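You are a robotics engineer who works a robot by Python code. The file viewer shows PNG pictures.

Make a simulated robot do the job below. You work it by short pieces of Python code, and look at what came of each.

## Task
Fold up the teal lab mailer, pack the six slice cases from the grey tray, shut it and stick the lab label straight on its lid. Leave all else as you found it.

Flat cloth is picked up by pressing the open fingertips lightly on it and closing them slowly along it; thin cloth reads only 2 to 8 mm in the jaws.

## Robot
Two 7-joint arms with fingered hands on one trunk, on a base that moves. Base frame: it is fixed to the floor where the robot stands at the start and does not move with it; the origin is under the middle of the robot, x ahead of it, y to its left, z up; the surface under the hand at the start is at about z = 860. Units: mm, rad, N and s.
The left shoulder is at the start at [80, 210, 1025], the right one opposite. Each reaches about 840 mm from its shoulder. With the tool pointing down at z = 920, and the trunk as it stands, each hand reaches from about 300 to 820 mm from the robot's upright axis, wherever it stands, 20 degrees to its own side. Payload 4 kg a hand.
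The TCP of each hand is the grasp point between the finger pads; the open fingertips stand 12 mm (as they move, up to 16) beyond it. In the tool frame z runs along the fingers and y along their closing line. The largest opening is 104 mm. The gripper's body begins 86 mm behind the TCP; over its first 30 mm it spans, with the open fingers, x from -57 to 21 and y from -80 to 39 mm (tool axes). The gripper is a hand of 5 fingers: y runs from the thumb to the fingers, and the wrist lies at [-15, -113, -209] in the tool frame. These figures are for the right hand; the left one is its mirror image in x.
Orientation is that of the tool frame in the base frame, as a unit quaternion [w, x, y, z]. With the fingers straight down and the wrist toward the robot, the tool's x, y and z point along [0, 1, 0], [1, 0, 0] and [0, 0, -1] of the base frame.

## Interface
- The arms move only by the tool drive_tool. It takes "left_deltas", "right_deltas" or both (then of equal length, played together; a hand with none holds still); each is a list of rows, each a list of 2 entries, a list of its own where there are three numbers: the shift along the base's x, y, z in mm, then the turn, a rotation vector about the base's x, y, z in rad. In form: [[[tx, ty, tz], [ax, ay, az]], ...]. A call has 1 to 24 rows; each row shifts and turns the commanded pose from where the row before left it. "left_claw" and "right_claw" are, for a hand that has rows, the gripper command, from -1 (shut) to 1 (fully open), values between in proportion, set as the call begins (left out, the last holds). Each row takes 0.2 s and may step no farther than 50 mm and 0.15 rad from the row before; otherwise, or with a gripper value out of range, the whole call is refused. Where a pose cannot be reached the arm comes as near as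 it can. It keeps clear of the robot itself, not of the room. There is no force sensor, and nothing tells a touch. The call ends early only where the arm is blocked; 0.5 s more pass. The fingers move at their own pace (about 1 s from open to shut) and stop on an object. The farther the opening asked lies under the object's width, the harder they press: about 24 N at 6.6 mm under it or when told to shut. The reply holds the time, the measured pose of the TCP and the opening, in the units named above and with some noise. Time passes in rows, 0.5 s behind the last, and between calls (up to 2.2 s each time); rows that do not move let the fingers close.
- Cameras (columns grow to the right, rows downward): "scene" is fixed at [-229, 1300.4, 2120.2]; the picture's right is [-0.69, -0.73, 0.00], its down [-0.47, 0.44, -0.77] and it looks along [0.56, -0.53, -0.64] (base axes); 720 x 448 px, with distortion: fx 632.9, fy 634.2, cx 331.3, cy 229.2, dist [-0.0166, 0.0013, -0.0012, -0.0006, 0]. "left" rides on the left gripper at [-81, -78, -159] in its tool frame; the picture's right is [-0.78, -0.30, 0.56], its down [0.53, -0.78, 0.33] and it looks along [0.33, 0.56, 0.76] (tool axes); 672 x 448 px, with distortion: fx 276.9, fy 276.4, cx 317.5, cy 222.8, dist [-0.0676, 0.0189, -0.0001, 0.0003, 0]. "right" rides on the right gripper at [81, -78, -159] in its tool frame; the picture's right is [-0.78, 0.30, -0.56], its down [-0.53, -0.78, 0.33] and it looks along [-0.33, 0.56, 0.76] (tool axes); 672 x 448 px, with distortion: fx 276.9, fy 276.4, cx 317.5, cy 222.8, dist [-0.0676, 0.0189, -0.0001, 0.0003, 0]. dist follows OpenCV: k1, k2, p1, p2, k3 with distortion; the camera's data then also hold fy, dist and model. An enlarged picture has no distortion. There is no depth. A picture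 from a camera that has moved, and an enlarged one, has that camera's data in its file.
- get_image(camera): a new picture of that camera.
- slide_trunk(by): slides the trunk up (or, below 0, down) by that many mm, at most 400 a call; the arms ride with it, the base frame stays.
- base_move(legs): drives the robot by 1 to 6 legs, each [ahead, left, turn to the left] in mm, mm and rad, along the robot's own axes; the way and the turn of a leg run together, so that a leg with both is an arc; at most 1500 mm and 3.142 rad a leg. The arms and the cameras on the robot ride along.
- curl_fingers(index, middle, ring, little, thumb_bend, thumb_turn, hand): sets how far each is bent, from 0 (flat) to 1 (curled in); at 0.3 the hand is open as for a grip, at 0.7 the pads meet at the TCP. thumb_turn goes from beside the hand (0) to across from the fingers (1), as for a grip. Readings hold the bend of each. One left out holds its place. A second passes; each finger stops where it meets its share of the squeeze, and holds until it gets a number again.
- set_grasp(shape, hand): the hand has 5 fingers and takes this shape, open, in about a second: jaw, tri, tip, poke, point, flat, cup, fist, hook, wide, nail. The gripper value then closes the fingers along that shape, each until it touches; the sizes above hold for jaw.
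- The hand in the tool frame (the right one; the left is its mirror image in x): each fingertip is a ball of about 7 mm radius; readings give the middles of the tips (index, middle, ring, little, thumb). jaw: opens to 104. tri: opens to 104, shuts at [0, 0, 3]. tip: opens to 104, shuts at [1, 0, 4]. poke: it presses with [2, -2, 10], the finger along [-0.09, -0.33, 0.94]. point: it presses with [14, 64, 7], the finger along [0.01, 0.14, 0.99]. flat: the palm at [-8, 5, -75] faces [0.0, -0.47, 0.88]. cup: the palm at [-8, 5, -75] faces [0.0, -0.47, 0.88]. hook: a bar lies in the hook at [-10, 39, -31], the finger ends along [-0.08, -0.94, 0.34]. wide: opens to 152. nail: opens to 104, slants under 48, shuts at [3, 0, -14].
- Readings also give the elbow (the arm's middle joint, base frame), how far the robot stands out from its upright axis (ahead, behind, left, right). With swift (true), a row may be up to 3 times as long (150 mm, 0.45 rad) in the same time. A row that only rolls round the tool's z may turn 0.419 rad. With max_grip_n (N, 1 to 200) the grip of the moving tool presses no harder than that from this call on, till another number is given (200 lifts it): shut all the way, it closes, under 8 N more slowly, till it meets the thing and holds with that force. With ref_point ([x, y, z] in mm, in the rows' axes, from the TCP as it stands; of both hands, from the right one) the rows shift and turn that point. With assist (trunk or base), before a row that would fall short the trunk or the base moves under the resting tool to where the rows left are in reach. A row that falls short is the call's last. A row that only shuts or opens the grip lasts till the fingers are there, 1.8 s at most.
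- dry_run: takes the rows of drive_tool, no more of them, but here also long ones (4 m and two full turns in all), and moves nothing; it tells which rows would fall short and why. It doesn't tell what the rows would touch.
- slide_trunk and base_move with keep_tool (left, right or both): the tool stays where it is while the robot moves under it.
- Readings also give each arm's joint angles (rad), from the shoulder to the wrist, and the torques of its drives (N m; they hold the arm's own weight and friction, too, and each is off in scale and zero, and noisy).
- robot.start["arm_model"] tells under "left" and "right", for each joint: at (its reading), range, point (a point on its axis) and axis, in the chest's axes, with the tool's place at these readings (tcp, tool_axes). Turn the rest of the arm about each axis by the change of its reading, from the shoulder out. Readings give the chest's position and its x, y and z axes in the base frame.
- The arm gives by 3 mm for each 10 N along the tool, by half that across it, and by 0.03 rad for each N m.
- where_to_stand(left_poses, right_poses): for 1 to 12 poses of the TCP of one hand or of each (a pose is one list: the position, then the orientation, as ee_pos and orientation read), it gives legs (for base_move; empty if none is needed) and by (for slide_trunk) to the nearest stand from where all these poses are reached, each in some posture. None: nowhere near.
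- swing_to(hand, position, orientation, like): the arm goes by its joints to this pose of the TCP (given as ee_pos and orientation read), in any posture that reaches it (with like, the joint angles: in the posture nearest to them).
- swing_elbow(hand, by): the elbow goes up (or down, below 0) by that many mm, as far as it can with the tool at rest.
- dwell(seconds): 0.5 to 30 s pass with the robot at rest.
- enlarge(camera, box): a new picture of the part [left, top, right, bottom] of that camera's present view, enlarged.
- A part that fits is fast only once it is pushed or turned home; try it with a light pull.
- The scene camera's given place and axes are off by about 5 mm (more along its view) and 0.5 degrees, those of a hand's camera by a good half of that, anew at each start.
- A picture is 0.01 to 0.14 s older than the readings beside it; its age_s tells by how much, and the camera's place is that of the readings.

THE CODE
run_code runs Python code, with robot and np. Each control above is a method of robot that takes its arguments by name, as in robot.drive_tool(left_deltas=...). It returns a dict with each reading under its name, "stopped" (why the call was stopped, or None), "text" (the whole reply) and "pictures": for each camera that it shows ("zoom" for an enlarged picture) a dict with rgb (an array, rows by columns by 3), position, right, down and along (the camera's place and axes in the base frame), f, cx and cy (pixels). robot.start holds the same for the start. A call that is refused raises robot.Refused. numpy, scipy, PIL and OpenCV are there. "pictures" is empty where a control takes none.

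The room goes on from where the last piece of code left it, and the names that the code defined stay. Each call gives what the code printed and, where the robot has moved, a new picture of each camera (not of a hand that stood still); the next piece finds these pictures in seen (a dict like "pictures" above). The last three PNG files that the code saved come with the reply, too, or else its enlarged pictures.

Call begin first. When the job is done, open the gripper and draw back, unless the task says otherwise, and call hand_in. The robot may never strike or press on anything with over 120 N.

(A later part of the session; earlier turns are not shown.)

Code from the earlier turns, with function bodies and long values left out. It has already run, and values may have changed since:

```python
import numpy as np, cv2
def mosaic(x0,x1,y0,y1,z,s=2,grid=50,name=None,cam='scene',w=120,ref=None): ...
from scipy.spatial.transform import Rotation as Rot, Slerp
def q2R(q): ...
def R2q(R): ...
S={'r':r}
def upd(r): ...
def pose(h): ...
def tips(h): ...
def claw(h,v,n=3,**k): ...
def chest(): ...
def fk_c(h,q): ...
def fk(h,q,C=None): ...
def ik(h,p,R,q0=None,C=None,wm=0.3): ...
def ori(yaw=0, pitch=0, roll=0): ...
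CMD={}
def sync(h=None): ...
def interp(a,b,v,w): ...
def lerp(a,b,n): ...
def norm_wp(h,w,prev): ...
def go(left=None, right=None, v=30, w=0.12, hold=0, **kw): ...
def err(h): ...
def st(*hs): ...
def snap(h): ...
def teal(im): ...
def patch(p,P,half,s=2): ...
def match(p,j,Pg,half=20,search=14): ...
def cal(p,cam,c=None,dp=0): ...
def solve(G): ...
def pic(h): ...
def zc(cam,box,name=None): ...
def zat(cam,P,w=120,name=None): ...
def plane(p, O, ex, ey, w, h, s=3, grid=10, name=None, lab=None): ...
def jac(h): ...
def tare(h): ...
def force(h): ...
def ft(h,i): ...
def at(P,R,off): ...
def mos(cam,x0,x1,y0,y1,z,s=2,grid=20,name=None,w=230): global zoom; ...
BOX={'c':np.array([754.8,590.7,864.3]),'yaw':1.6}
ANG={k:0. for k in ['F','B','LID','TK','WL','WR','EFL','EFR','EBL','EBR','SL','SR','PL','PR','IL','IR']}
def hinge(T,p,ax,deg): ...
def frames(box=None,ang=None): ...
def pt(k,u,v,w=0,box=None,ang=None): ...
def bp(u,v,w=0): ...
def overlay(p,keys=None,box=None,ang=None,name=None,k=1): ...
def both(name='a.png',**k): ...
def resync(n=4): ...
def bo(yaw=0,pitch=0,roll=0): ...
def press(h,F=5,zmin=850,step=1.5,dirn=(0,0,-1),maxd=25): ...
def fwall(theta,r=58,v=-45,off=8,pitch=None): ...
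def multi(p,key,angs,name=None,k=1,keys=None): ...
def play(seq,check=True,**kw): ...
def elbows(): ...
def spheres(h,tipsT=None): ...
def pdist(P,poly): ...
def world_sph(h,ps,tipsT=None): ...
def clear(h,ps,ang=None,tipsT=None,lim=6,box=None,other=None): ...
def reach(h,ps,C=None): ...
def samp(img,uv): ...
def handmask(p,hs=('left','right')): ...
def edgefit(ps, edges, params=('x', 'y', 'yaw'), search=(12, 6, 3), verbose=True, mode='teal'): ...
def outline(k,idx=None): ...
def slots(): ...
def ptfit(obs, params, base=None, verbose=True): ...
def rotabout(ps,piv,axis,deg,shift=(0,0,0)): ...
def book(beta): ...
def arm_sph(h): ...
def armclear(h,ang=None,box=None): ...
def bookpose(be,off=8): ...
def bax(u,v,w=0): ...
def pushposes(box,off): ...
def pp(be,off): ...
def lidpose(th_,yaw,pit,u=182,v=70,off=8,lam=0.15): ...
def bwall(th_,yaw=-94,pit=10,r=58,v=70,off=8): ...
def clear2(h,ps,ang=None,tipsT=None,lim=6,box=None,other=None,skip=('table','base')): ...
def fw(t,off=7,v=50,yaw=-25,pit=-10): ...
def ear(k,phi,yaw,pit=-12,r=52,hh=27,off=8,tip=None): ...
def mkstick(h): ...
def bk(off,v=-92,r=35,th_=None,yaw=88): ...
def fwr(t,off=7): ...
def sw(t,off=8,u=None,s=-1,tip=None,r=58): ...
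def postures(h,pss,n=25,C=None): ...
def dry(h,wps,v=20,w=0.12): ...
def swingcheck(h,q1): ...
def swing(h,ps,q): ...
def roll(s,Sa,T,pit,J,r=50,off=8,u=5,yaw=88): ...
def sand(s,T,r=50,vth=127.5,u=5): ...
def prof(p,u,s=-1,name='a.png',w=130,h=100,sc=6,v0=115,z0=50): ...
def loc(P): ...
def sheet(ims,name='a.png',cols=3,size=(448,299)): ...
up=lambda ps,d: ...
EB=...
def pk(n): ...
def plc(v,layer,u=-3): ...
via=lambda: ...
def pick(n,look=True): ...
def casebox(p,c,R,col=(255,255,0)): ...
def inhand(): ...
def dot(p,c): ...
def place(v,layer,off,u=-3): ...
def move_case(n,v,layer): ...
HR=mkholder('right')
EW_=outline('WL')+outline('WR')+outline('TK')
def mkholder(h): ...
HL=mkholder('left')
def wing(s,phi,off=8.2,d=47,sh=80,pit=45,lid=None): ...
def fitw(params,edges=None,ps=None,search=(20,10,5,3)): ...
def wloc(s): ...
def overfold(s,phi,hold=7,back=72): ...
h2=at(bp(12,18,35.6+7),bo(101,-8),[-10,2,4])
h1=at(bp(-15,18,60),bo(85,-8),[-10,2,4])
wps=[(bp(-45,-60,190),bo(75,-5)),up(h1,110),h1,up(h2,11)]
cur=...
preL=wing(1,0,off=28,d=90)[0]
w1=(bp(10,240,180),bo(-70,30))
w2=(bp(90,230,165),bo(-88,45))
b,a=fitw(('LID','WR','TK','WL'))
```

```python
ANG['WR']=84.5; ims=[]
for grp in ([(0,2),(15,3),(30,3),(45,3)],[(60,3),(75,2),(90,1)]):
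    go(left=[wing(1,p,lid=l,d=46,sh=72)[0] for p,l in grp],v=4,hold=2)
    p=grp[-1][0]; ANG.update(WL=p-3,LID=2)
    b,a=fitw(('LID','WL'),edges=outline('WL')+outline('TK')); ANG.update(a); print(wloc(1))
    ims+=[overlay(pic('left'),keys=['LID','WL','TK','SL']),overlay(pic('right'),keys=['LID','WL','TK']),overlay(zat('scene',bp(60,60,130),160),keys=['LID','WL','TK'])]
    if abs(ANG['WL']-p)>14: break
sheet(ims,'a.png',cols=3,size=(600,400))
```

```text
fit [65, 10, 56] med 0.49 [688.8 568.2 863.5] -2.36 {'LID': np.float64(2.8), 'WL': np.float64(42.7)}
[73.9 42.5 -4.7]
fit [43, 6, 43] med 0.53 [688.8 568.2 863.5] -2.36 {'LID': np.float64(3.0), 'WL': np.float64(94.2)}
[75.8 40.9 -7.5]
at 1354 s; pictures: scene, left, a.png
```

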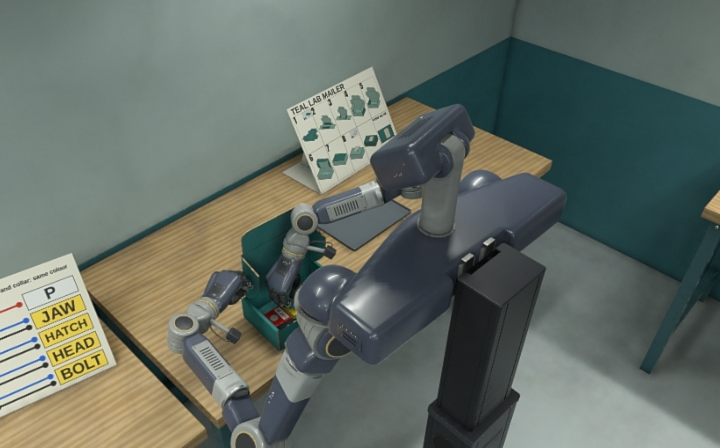

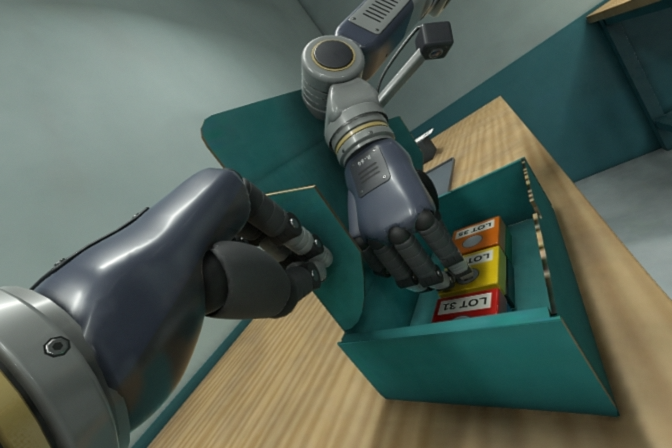

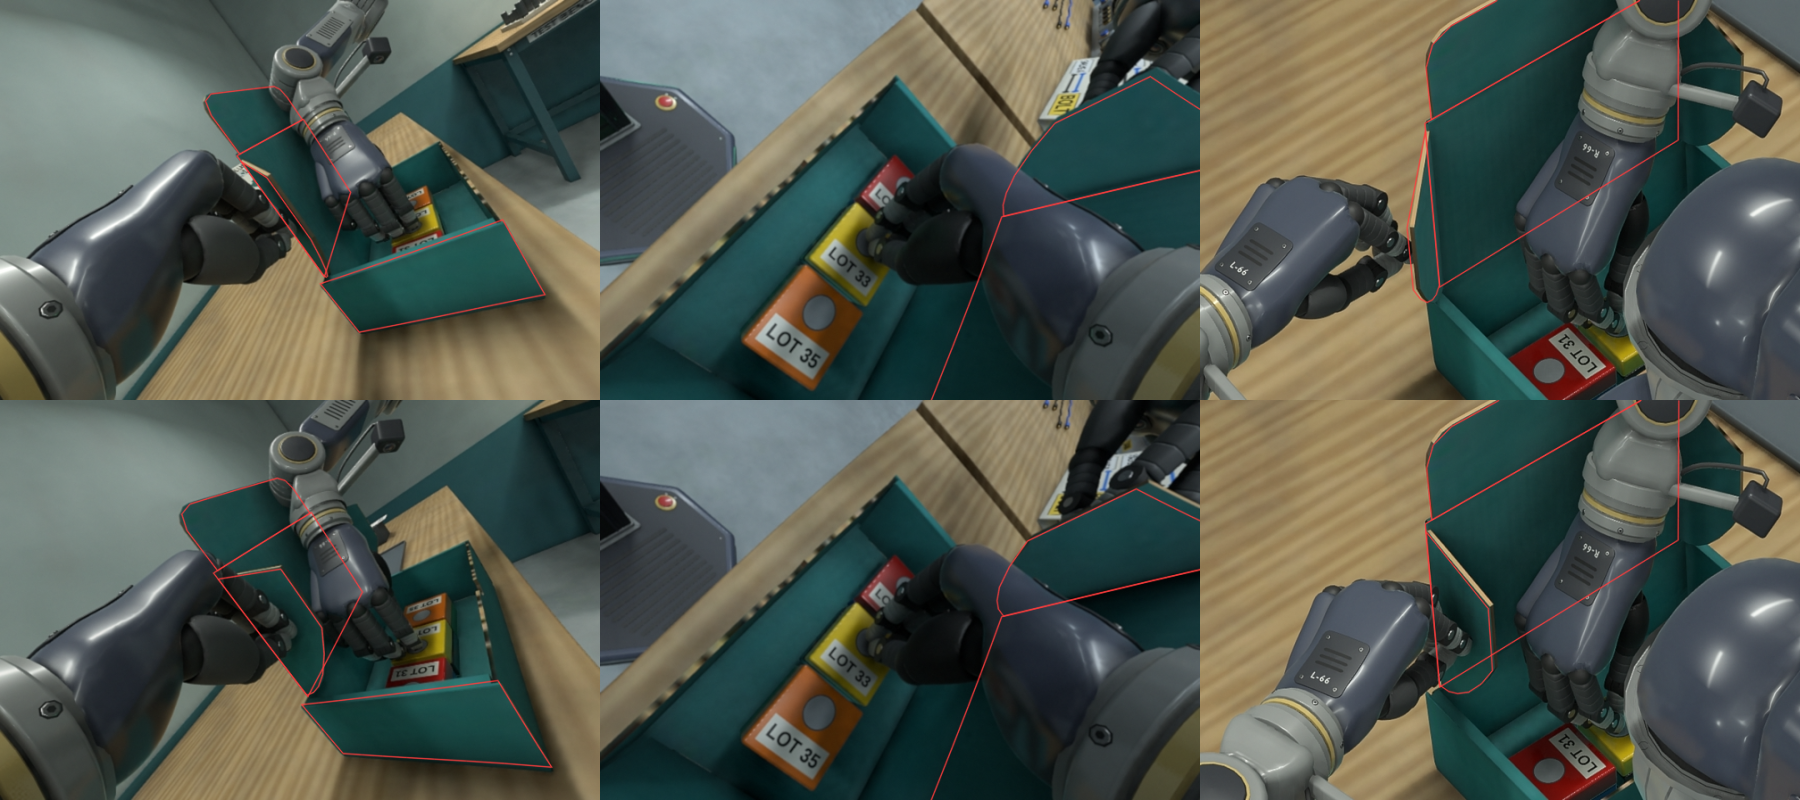

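```python
ims=overfold(1,107,back=70); sheet(ims,'a.png',cols=3,size=(600,400))
```

```text
fit [35, 2, 44] med 0.01 [688.8 568.2 863.5] -2.36 {'LID': np.float64(2.8), 'WL': np.float64(111.8)}
held [75.5 41.1 -6.7]
fit [51, 9, 43] med 0.89 [688.8 568.2 863.5] -2.36 {'LID': np.float64(3.0), 'WL': np.float64(86.7)}
at 1365 s; pictures: scene, left, a.png
```

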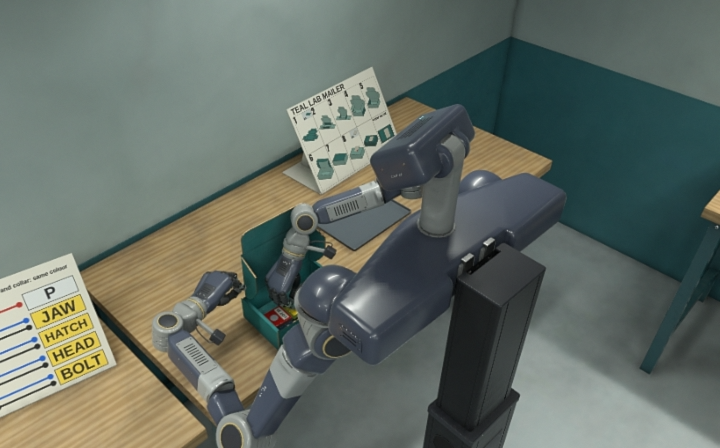

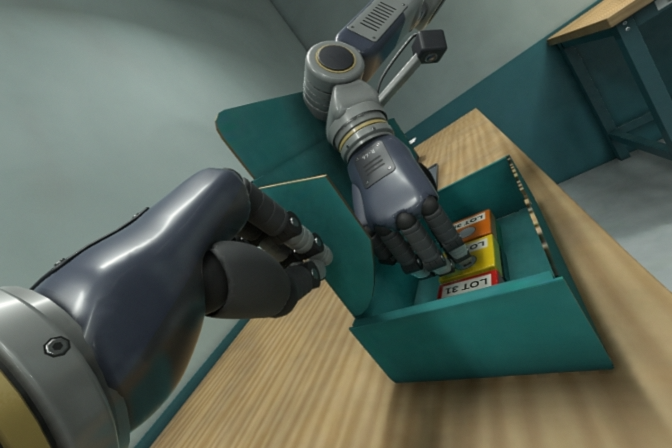

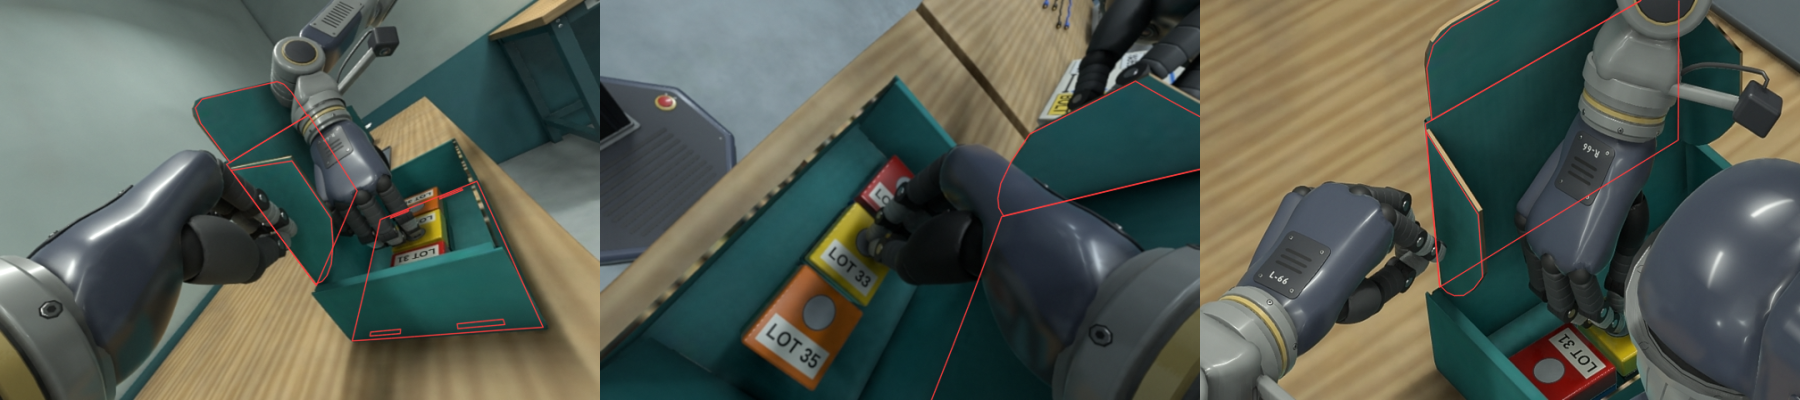

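```python
go(left=[(bp(-20,215,170),bo(-65,35)),(bp(-60,230,190),bo(-55,20))],v=15)
go(right=[up(CMD['right'],15)],v=5); go(right=[h1,up(h1,110),(bp(-45,-60,190),bo(75,-5)),(bp(-50,-200,210),bo(60,0))],v=15,hold=2)
b,a=fitw(('x','y','yaw','LID','TK','WL','WR'),edges=EB+EW_,search=(10,5,3)); BOX.update(b); ANG.update(a)
both('a.png')
def hs(yaw=-30,tilt=8):
    R0=Rot.from_matrix(np.array([[0,0,-1],[0,1,0],[1,0,0.]]).T)
    return Rot.from_euler('z',yaw+BOX['yaw'],degrees=True)*Rot.from_euler('y',-tilt,degrees=True)*R0
for yw,tl,s_ in ((-30,5,128),(-20,5,128),(-40,5,128),(-30,10,128)):
    sp=at(pt('LID',148+s_,0,8.2,ang={'LID':2}),hs(yw,tl),HL[0]); print(yw,tl,sp[0],clear2('left',sp,ang={'LID':2,'TK':98},tipsT=HL,lim=20))
sp=at(pt('LID',148+128,0,8.2,ang={'LID':2}),hs(-30,5),HL[0])
out=postures('left',[sp])
```

```text
fit [246, 206, 151] med 0.53 [689.5 568.8 863.5] -2.60 {'LID': np.float64(2.2), 'TK': np.float64(-1.0), 'WL': np.float64(85.8), 'WR': np.float64(82.7)}
-30 5 [ 748.2  563.  1055.8] {'LID/idxT': 0, 'TK/idx1': 5}
-20 5 [ 748.8  562.  1055.8] {'LID/idxT': 0, 'TK/idx1': 5}
-40 5 [ 747.8  564.  1055.8] {'LID/idxT': 0, 'TK/palm': 4}
-30 10 [ 748.7  562.7 1055.6] {'LID/midT': 0, 'TK/th1': 11}
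0.89 [-0.06, -0.02, -0.72, 1.68, 1.54, 0.87, -0.01] elbow [303.4 789.8 975.7] -> [303.4 789.8 975.7]
0.89 [0.6, -0.09, -1.32, 1.68, 1.48, 0.8, -0.0] elbow [288.1 773.7 976.8] -> [288.1 773.7 976.8]
0.22 [0.99, -0.53, -1.29, 1.68, -2.39, -0.38, -2.78] elbow [ 221.6  654.7 1019.4] -> [ 221.6  654.7 1019.4]
0.21 [-1.6, 1.31, 2.36, 1.68, 1.64, -0.82, -1.23] elbow [ 300.7  481.6 1212.5] -> [ 300.7  481.6 1212.5]
0.20 [1.25, -0.95, -1.07, 1.68, 2.31, -0.4, -1.54] elbow [ 226.6  544.3 1108.7] -> [ 226.6  544.3 1108.7]
at 1376 s; pictures: scene, right, left, a.png
```

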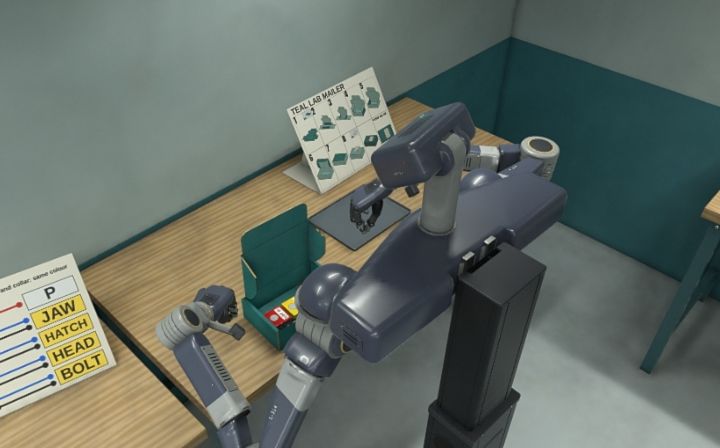

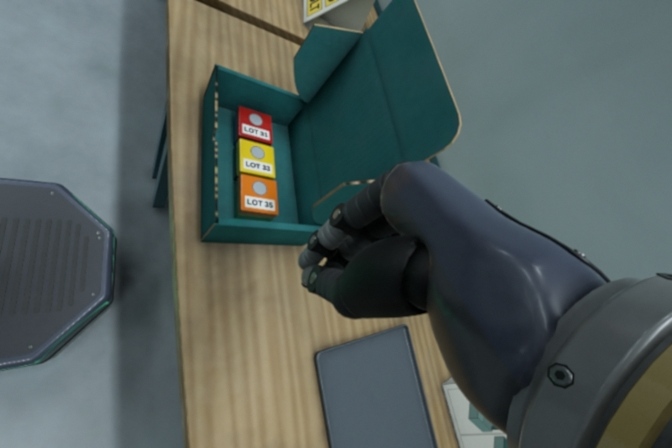

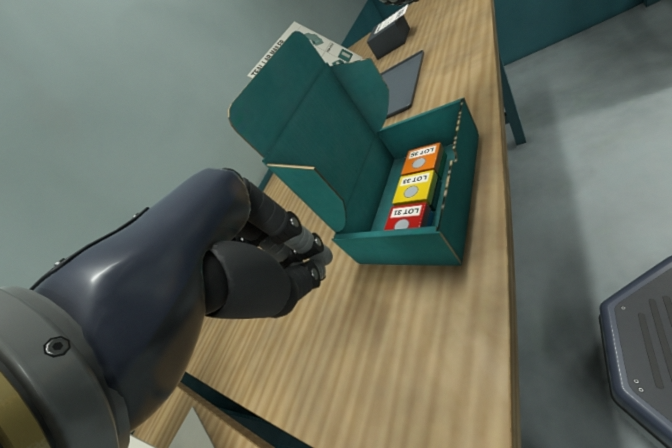

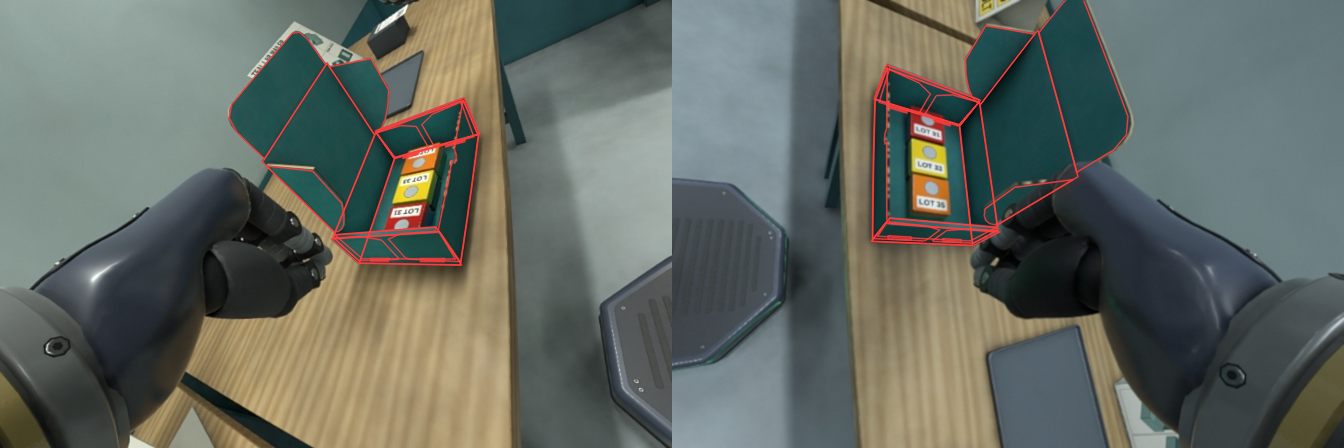

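```python
hl=at(bp(-3,3,35.6+7),bo(-75,0),[10,2,4])
wl=[(bp(-70,150,200),bo(-60,5)),(bp(-45,50,170),bo(-70,0)),up(hl,70),up(hl,12)]
def pathclear(h,wps,T,lim=8,ang=None,n=5):
    cur=CMD[h]; bad=[]
    for w_ in wps:
        for ps_ in lerp(cur,w_,n):
            c_=clear2(h,ps_,tipsT=T,lim=lim,ang=ang)
            if c_: bad.append((ps_[0].round().tolist(),c_))
        cur=w_
    return bad
print(pathclear('left',wl,HL))
wr=[(bp(-10,-190,170),bo(70,30)),wing(-1,78,lid=2,d=46,sh=72,off=18)[0]]
print(pathclear('right',wr,HR)); dry('left',wl); dry('right',wr)
```

```text
[]
[]
every row is in reach
every row is in reach
at 1376 s; pictures: scene
```

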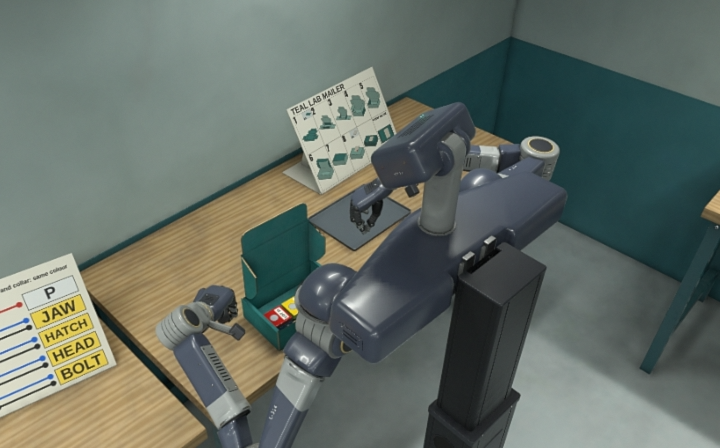

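```python
go(right=wr[:1],v=20)
go(left=wl,v=18); go(left=[up(hl,2)],v=4); press('left',9,step=1.5,maxd=12)
go(right=[wr[1],wing(-1,88,lid=2,d=46,sh=72)[0]],v=7)
ims=overfold(-1,118); sheet(ims,'a.png',cols=3,size=(600,400))
```

```text
left press 9.0 cmd [676.5 571.7 903.1] F [-0.3 -0.3 -9.7] tips z [902.6 905.1 908.4 934.5 908.5]
fit [18, 60, 66] med 0.96 [689.5 568.8 863.5] -2.60 {'LID': np.float64(2.0), 'WR': np.float64(116.7)}
held [76.1 43.7 -8.9]
fit [22, 70, 77] med 0.53 [689.5 568.8 863.5] -2.60 {'LID': np.float64(2.1), 'WR': np.float64(90.6)}
at 1402 s; pictures: scene, right, left, a.png
```

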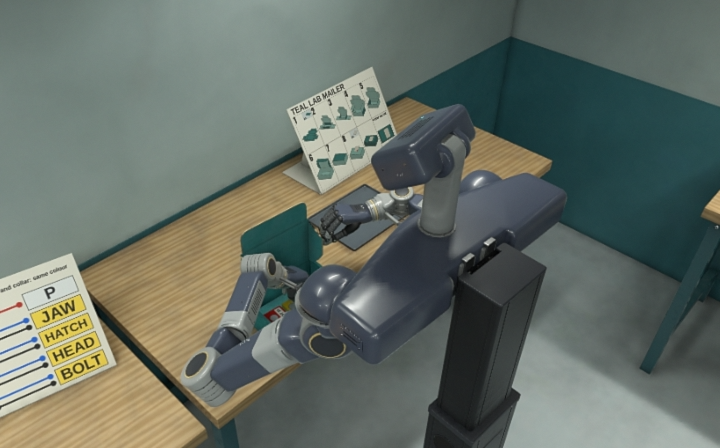

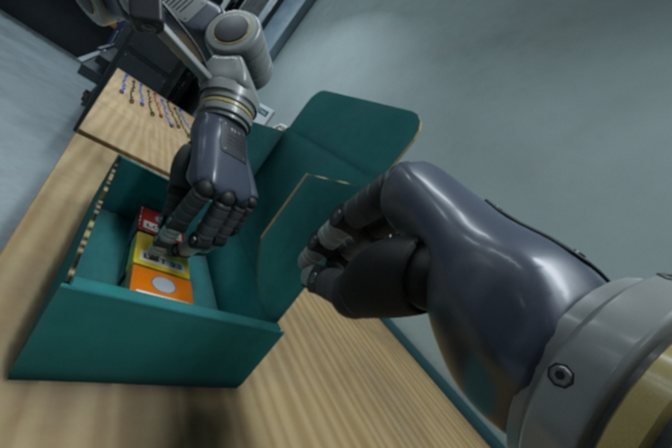

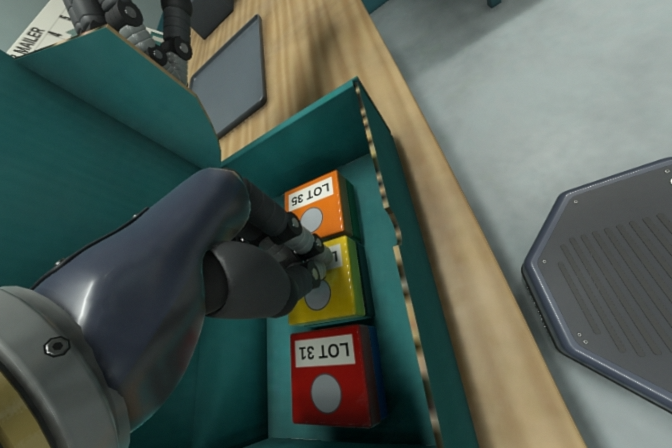

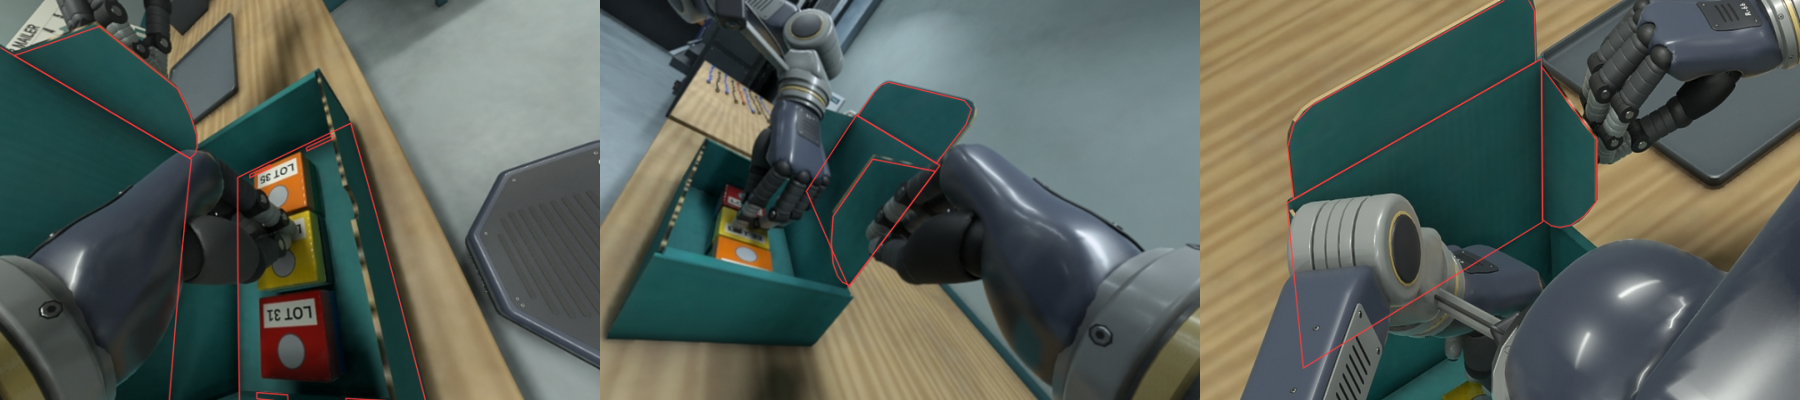

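```python
go(right=[(bp(-10,-200,170),bo(70,30)),(bp(0,-210,300),bo(80,20))],v=18)
go(left=[up(CMD['left'],15)],v=5); go(left=[up(hl,70),(bp(-45,50,170),bo(-70,0)),(bp(-70,130,200),bo(-55,25))],v=18)
sp=at(pt('LID',148+128,0,8.2,ang={'LID':2}),hs(-30,5),HL[0])
wl=[(bp(-70,110,200),bo(-40,65)),(bp(-60,40,195),hs(-30,5)),(sp[0]+bax(-60,0,0),sp[1])]
print(pathclear('left',wl,HL,lim=15,n=8)); dry('left',wl+[sp])
def flap(phi,lid=2,d=52,off=8.2,R=None,v=0,tip=None):
    a={'TK':phi,'LID':lid}
    return at(pt('TK',297.6+d,v,-off,ang=a),R or bo(90,20),HR[0] if tip is None else tip),a
for ph in (0,20,45,70,98): 
    p_,a_=flap(ph); print(ph,p_[0],clear2('right',p_,ang=a_,tipsT=HR,lim=8))
wr=[(bp(60,-120,335),bo(90,20)),(bp(110,0,330),bo(90,20)),flap(0,off=25)[0]]
print(pathclear('right',wr,HR,lim=10)); dry('right',wr+[flap(p)[0] for p in (0,45,98)])
```

```text
[]
left hand would fall short: row 2, 3, 4 (row 2: the arm would meet the robot's body; short by 20.0 mm and 0.471 rad; another posture of the arm reaches the last pose; with assist the robot looks for a place from which the rows are in reach)
0 [ 773.3  557.5 1138. ] {'TK/idxT': 0}
20 [ 755.1  558.3 1137.1] {'TK/idxT': 0}
45 [ 734.5  559.3 1127.3] {'TK/idxT': 0}
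70 [ 720.   559.9 1109.7] {'TK/thT': 0}
98 [ 714.3  560.2 1084.9] {'TK/midT': -3}
[]
every row is in reach
at 1409 s; pictures: scene, right, left
```

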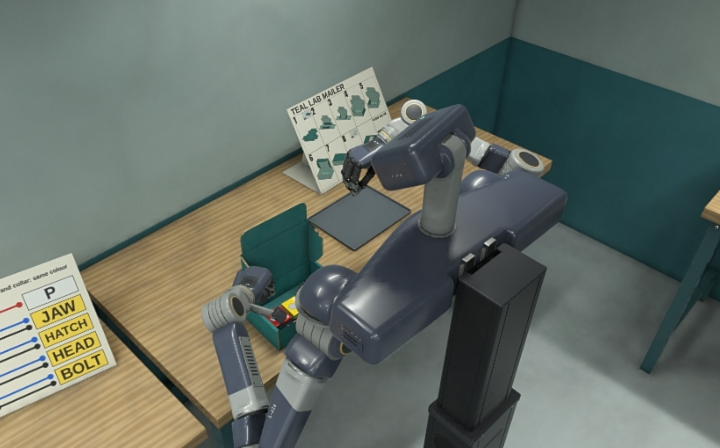

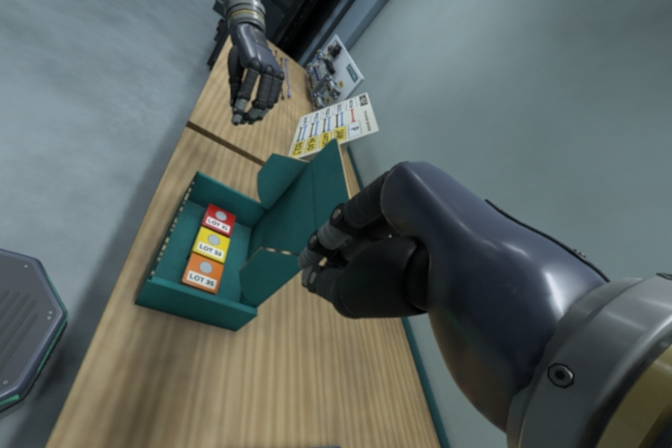

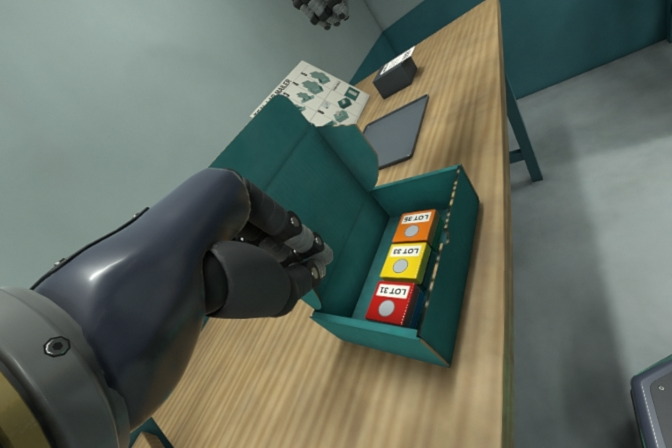

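```python
r=upd(robot.base_move(legs=[[-80,0,0]])); print(r['stopped'],r['robot x, y, heading']); resync(2); st()
sp=at(pt('LID',148+128,0,8.2,ang={'LID':2}),hs(-38,5),HL[0])
for wl in ([(bp(-100,150,200),bo(-45,65)),(bp(-80,110,200),hs(-50,5)),(bp(-60,35,195),hs(-38,5)),(sp[0]+bax(-50,0,0),sp[1])],):
    print(pathclear('left',wl,HL,lim=15,n=8)); dry('left',wl+[sp])
wr=[(bp(0,-190,320),bo(85,20)),(bp(60,-120,335),bo(85,20)),(bp(105,0,330),bo(85,20)),flap(0,off=25,R=bo(85,20))[0]]
print(pathclear('right',wr,HR,lim=10)); dry('right',wr+[flap(p,R=bo(85,20))[0] for p in (0,45,98)])
```

```text
None [159.2, 564.3, -0.0]
left pos [ 545.   702.1 1061.6] err [-0.5 -0.6 -0.3] [0.  0.1 0. ] w 0.1 q [ 1.6  0.8 -1.5  2.2  1.5 -1.1 -0.6]
right pos [ 599.2  359.8 1165. ] err [-0.3  0.7  1. ] [0. 0. 0.] w 0.0 q [ 1.3  1.4 -1.2  1.7  2.3 -1.3 -1. ]
[]
every row is in reach
[]
every row is in reach
at 1413 s; pictures: scene, right, left
```

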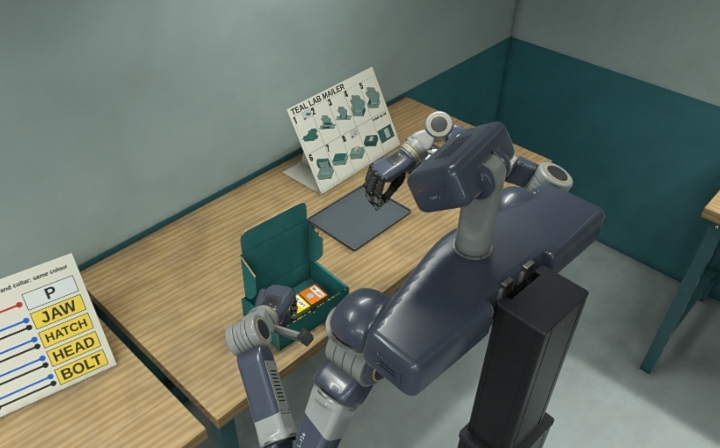

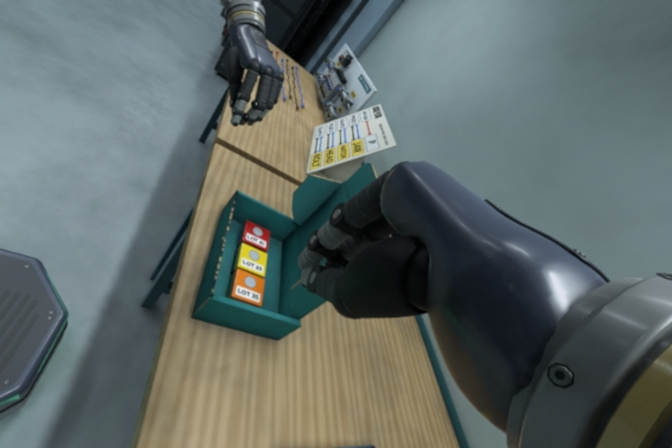

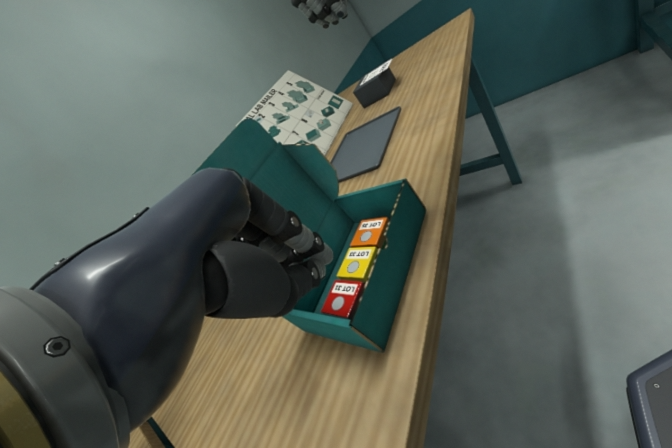

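```python
go(left=wl,v=18,w=0.1); go(left=[(sp[0]+bax(-12,0,0),sp[1])],v=8,hold=1)
go(right=wr,v=18,hold=2); elbows(); st()
b,a=fitw(('x','y','yaw','LID','TK'),edges=EB+EW_,search=(8,4,3))
print(np.linalg.norm(pose('left')[0]+pose('left')[1].apply([-85,-85,-169])-pose('right')[0]))
both('a.png',box=b,ang=a)
```

```text
elbows [215.9, 541.4, 1083.8] [516.8, 237.1, 1252.4]
left pos [ 737.2  565.1 1054.9] err [ 1.3  0.7 -0.9] [ 0.2 -0.  -0.1] w 0.1 q [ 1.5 -0.9 -1.2  1.6  1.6 -0.4 -0.8]
right pos [ 789.2  555.4 1140.3] err [-0.2 -0.9  1.7] [-0.1  0.2  0.1] w 0.0 q [ 0.3  1.5 -1.3  0.8  2.2 -1.2 -1.1]
fit [87, 70, 175] med 0.51 [695.5 568.3 863.5] -1.94 {'LID': np.float64(5.3), 'TK': np.float64(-8.2)}
248.4338647178522
at 1430 s; pictures: scene, right, left, a.png
```

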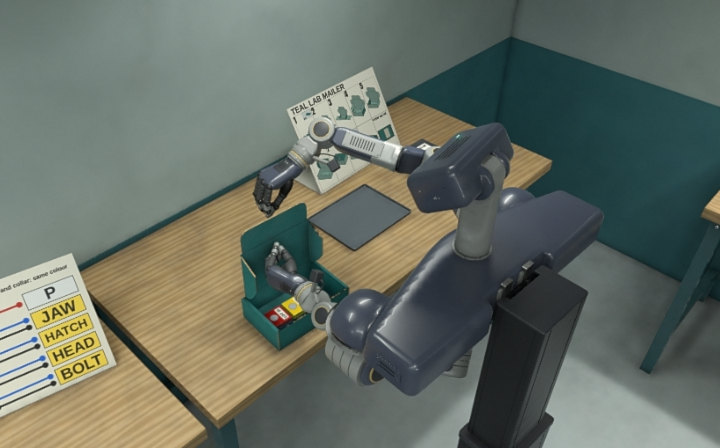

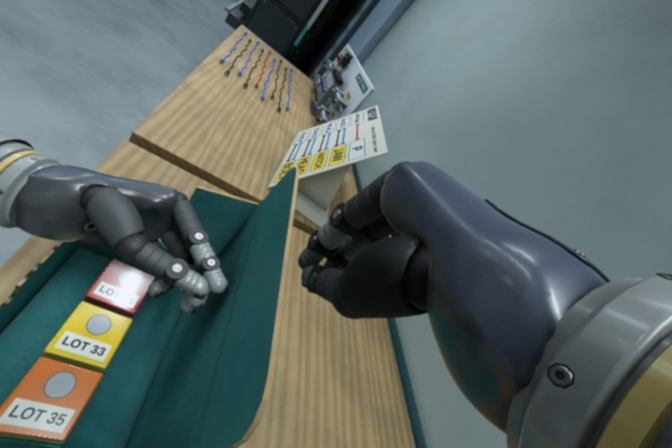

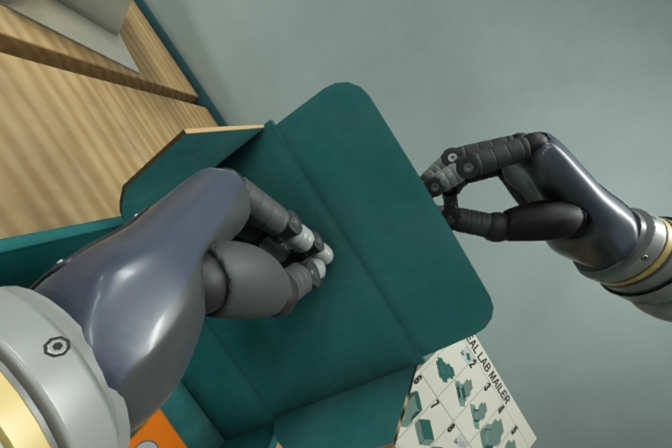

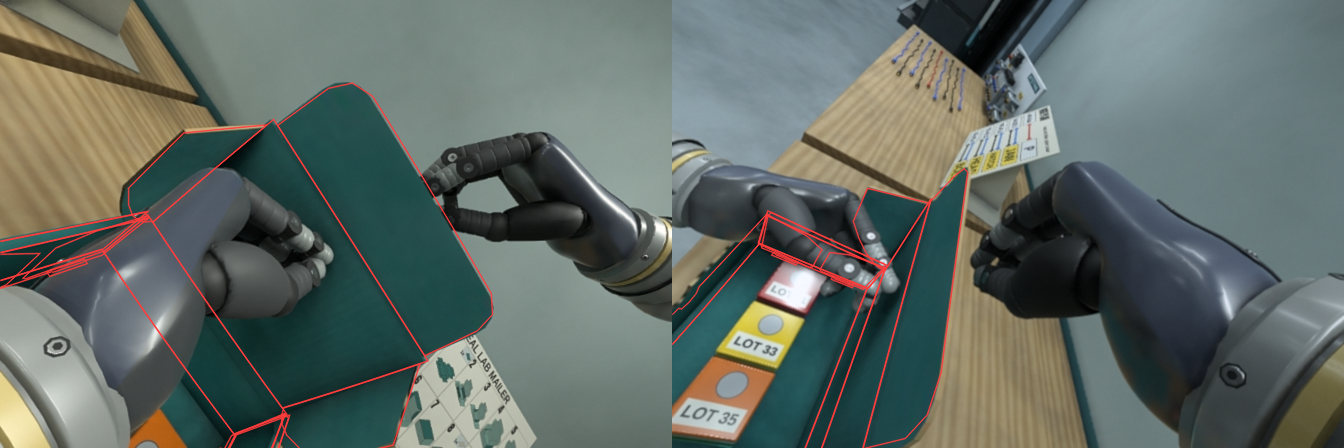

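```python
EBs=[('SL',(-78.5,118.5),(78.5,118.5)),('SL',(-78.5,190.5),(-78.5,118.5)),('SL',(78.5,118.5),(78.5,190.5)),('F',(-77,-110),(-77,110))]
def scfit(params=('x','y','yaw','LID','TK'),search=(14,8,4),edges=None):
    q=zat('scene',bp(0,0,120),190); b,a=edgefit([q],edges or (EBs+outline('TK')+outline('WL')),params=params,search=search); return q,b,a
q0,b0,a0=scfit()
Rf=bo(85,20); ims=[overlay(q0,keys=['LID','TK','SL','F'],box=b0,ang=a0)]
go(right=[flap(0,lid=3,R=Rf)[0],flap(3,lid=7,R=Rf)[0],flap(12,lid=8,R=Rf)[0],flap(25,lid=8,R=Rf)[0]],v=4,hold=2)
ANG.update(LID=8,TK=22); q,b,a=scfit(); ims.append(overlay(q,keys=['LID','TK','SL','F'],box=b,ang=a))
print(S['r']['left_fingertips'][0],loc(tips('left')[0]),loc(tips('right')[0]))
ims.append(overlay(pic('right'),keys=['LID','TK','SL','F'],box=b,ang=a))
sheet(ims,'a.png',cols=3,size=(600,400))
```

```text
fit [91] med 0.48 [688.4 569.  863.5] -2.67 {'LID': np.float64(4.0), 'TK': np.float64(-9.5)}
fit [125] med 0.55 [718.5 565.9 863.5] -3.48 {'LID': np.float64(17.3), 'TK': np.float64(15.2)}
[-8.7, 10.2, 5.9] [ 55.5   5.  200.1] [ 35.6  -0.6 268.8]
at 1434 s; pictures: scene, right, a.png
```

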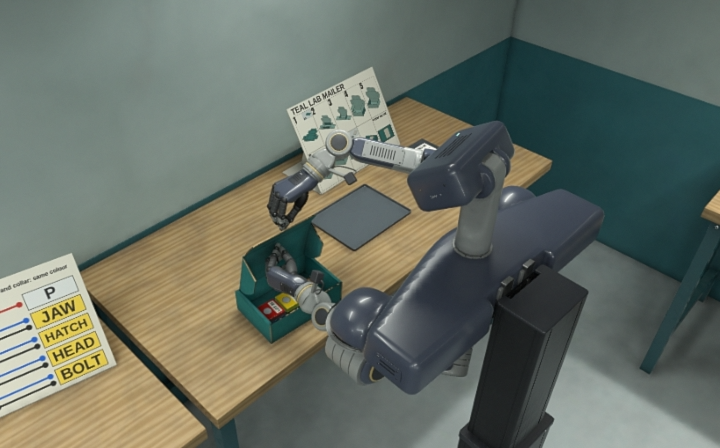

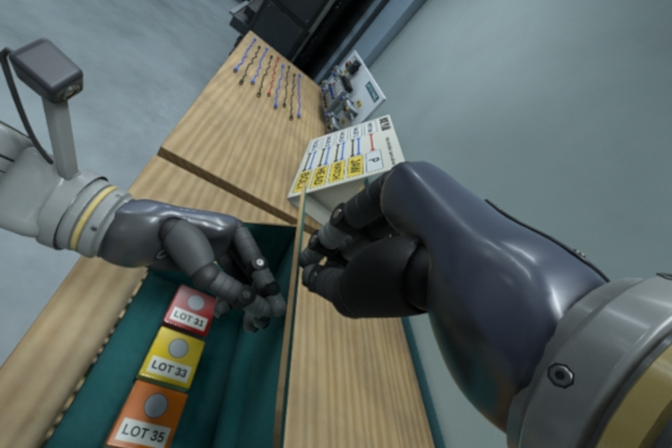

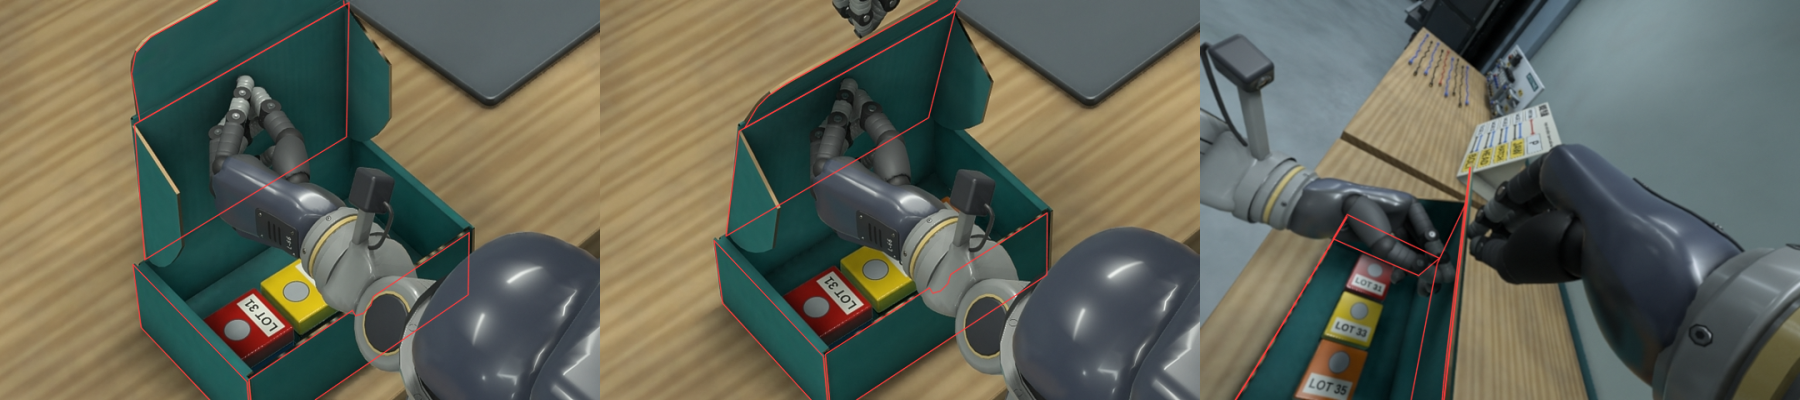

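```python
BOX.update(b); ANG.update(a)
def floc(h='right',i=0,key='TK'):
    q=np.linalg.inv(frames()[key])@np.r_[tips(h)[i],1]; return np.array([q[0]-(297.6 if key=='TK' else 148),q[1],q[2]])
print(floc(),floc('left',0,'LID'))
ims=[]
for k in range(3):
    ph=ANG['TK']+14
    go(right=[flap(ph,lid=ANG['LID']+1,R=Rf,d=52)[0]],v=4,hold=2)
    ANG['TK']=ph-3; q,b,a=scfit(); BOX.update(b); ANG.update(a); print(floc(),floc('left',0,'LID'))
    ims+=[overlay(q,keys=['LID','TK','SL','F']),overlay(pic('right'),keys=['LID','TK','SL','F'])]
    if ANG['LID']>27: break
sheet(ims,'a.png',cols=2,size=(600,400))
```

```text
[60.5  1.  -7. ] [138.3   6.9  10.5]
fit [119] med 0.44 [720.7 566.8 863.5] -2.41 {'LID': np.float64(16.4), 'TK': np.float64(30.1)}
[56.7  1.  -6.1] [136.8   4.8  13.7]
fit [120] med 0.69 [722.2 567.5 863.5] -1.58 {'LID': np.float64(17.4), 'TK': np.float64(37.6)}
[56.2  2.  -4.7] [139.6   4.7  12.4]
fit [114] med 0.48 [722.2 568.  863.5] -2.16 {'LID': np.float64(18.8), 'TK': np.float64(43.5)}
[52.2  2.1 -2.8] [139.9   4.4   9.2]
at 1438 s; pictures: scene, right, a.png
```

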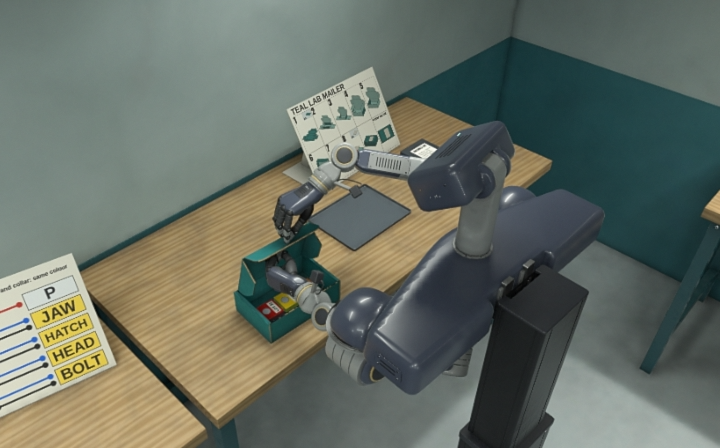

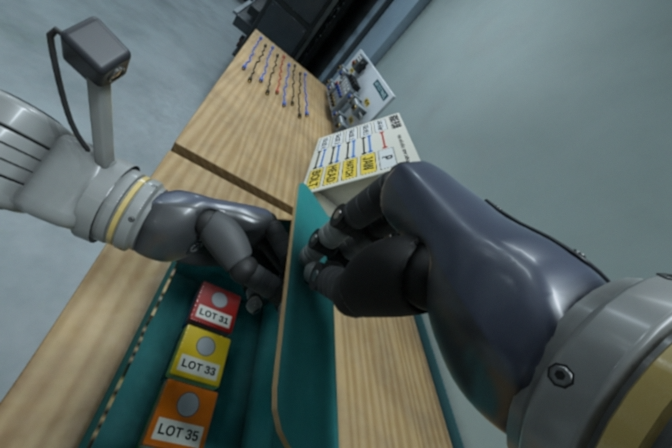

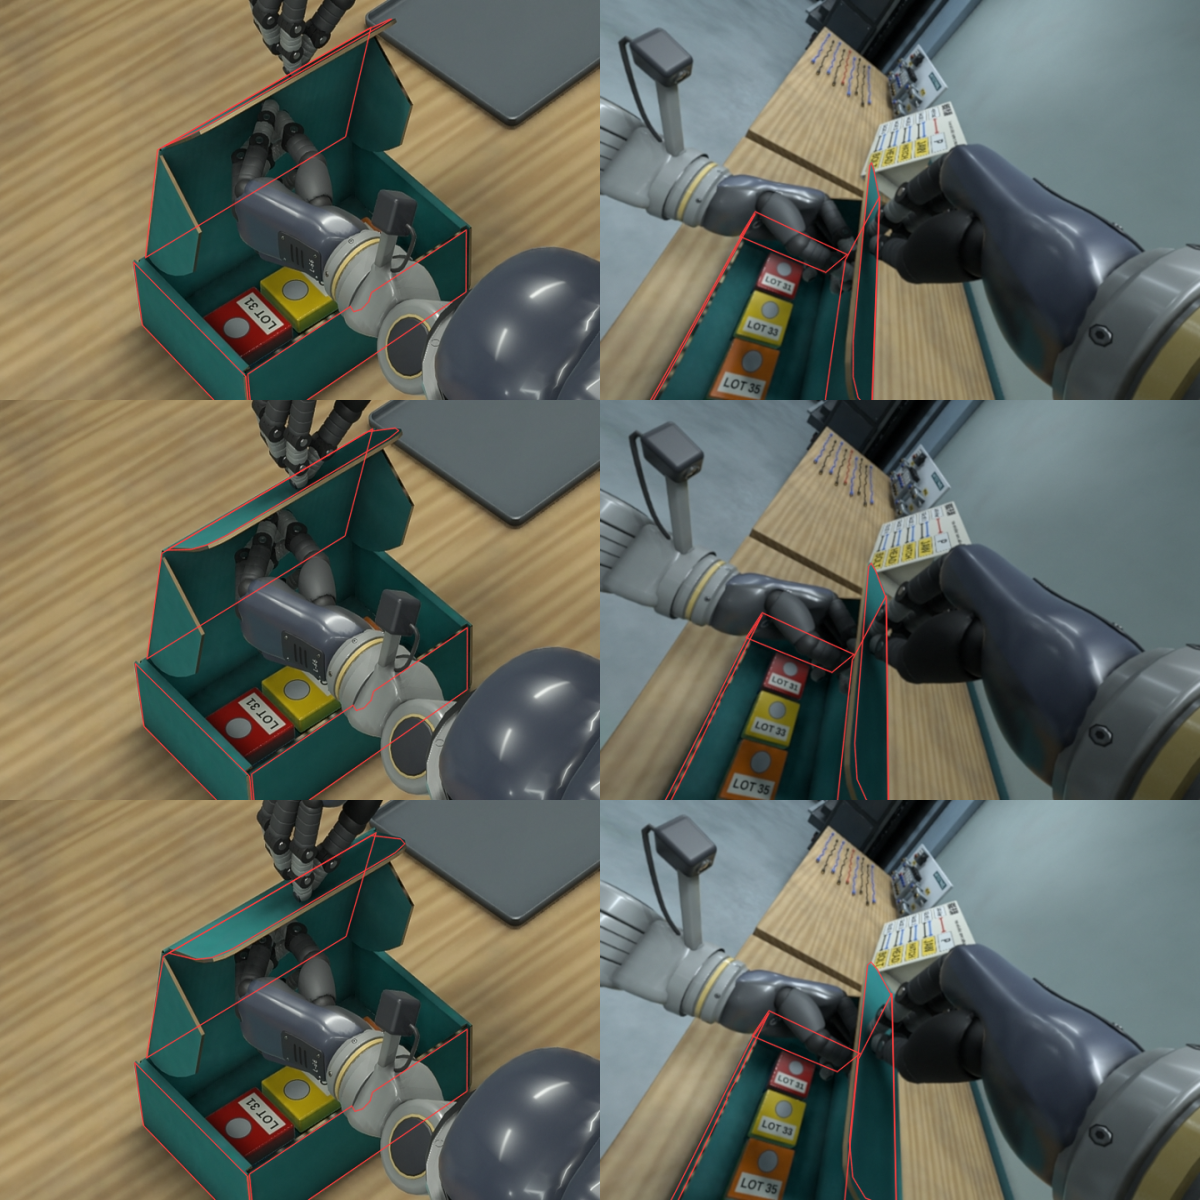

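```python
ANG['LID']=17.5
go(right=[flap(68,lid=17.5,R=Rf,d=52)[0]],v=4,hold=2)
ANG['TK']=63; q,b,a=scfit(); print(floc(),floc('left',0,'LID'))
ims=[overlay(q,keys=['LID','TK','SL','F'],box=b,ang=a),overlay(pic('right'),keys=['LID','TK','SL','F'],box=b,ang=a),overlay(pic('left'),keys=['LID','TK','SL','F'],box=b,ang=a)]
BOX.update(b)
F_=frames(); dn=-F_['LID'][:3,0]
ti=tips('left')[0]
p2=rotabout(CMD['left'],ti,bax(0,1,0),-8,shift=dn*26)
print(p2[0],clear2('left',p2,ang={'TK':100},tipsT=np.array(S['r']['left_fingertips']),lim=20)); dry('left',[p2])
sheet(ims,'a.png',cols=3,size=(600,400))
```

```text
fit [116] med 0.32 [722.3 568.1 863.5] -2.24 {'LID': np.float64(19.0), 'TK': np.float64(56.6)}
[52.6  3.5 -6.6] [139.1   3.5  11.3]
[ 744.9  564.  1029.6] {'F/palm': 17, 'LID/idxT': 4, 'TK/palm': 11}
every row is in reach
at 1439 s; pictures: scene, right, a.png
```

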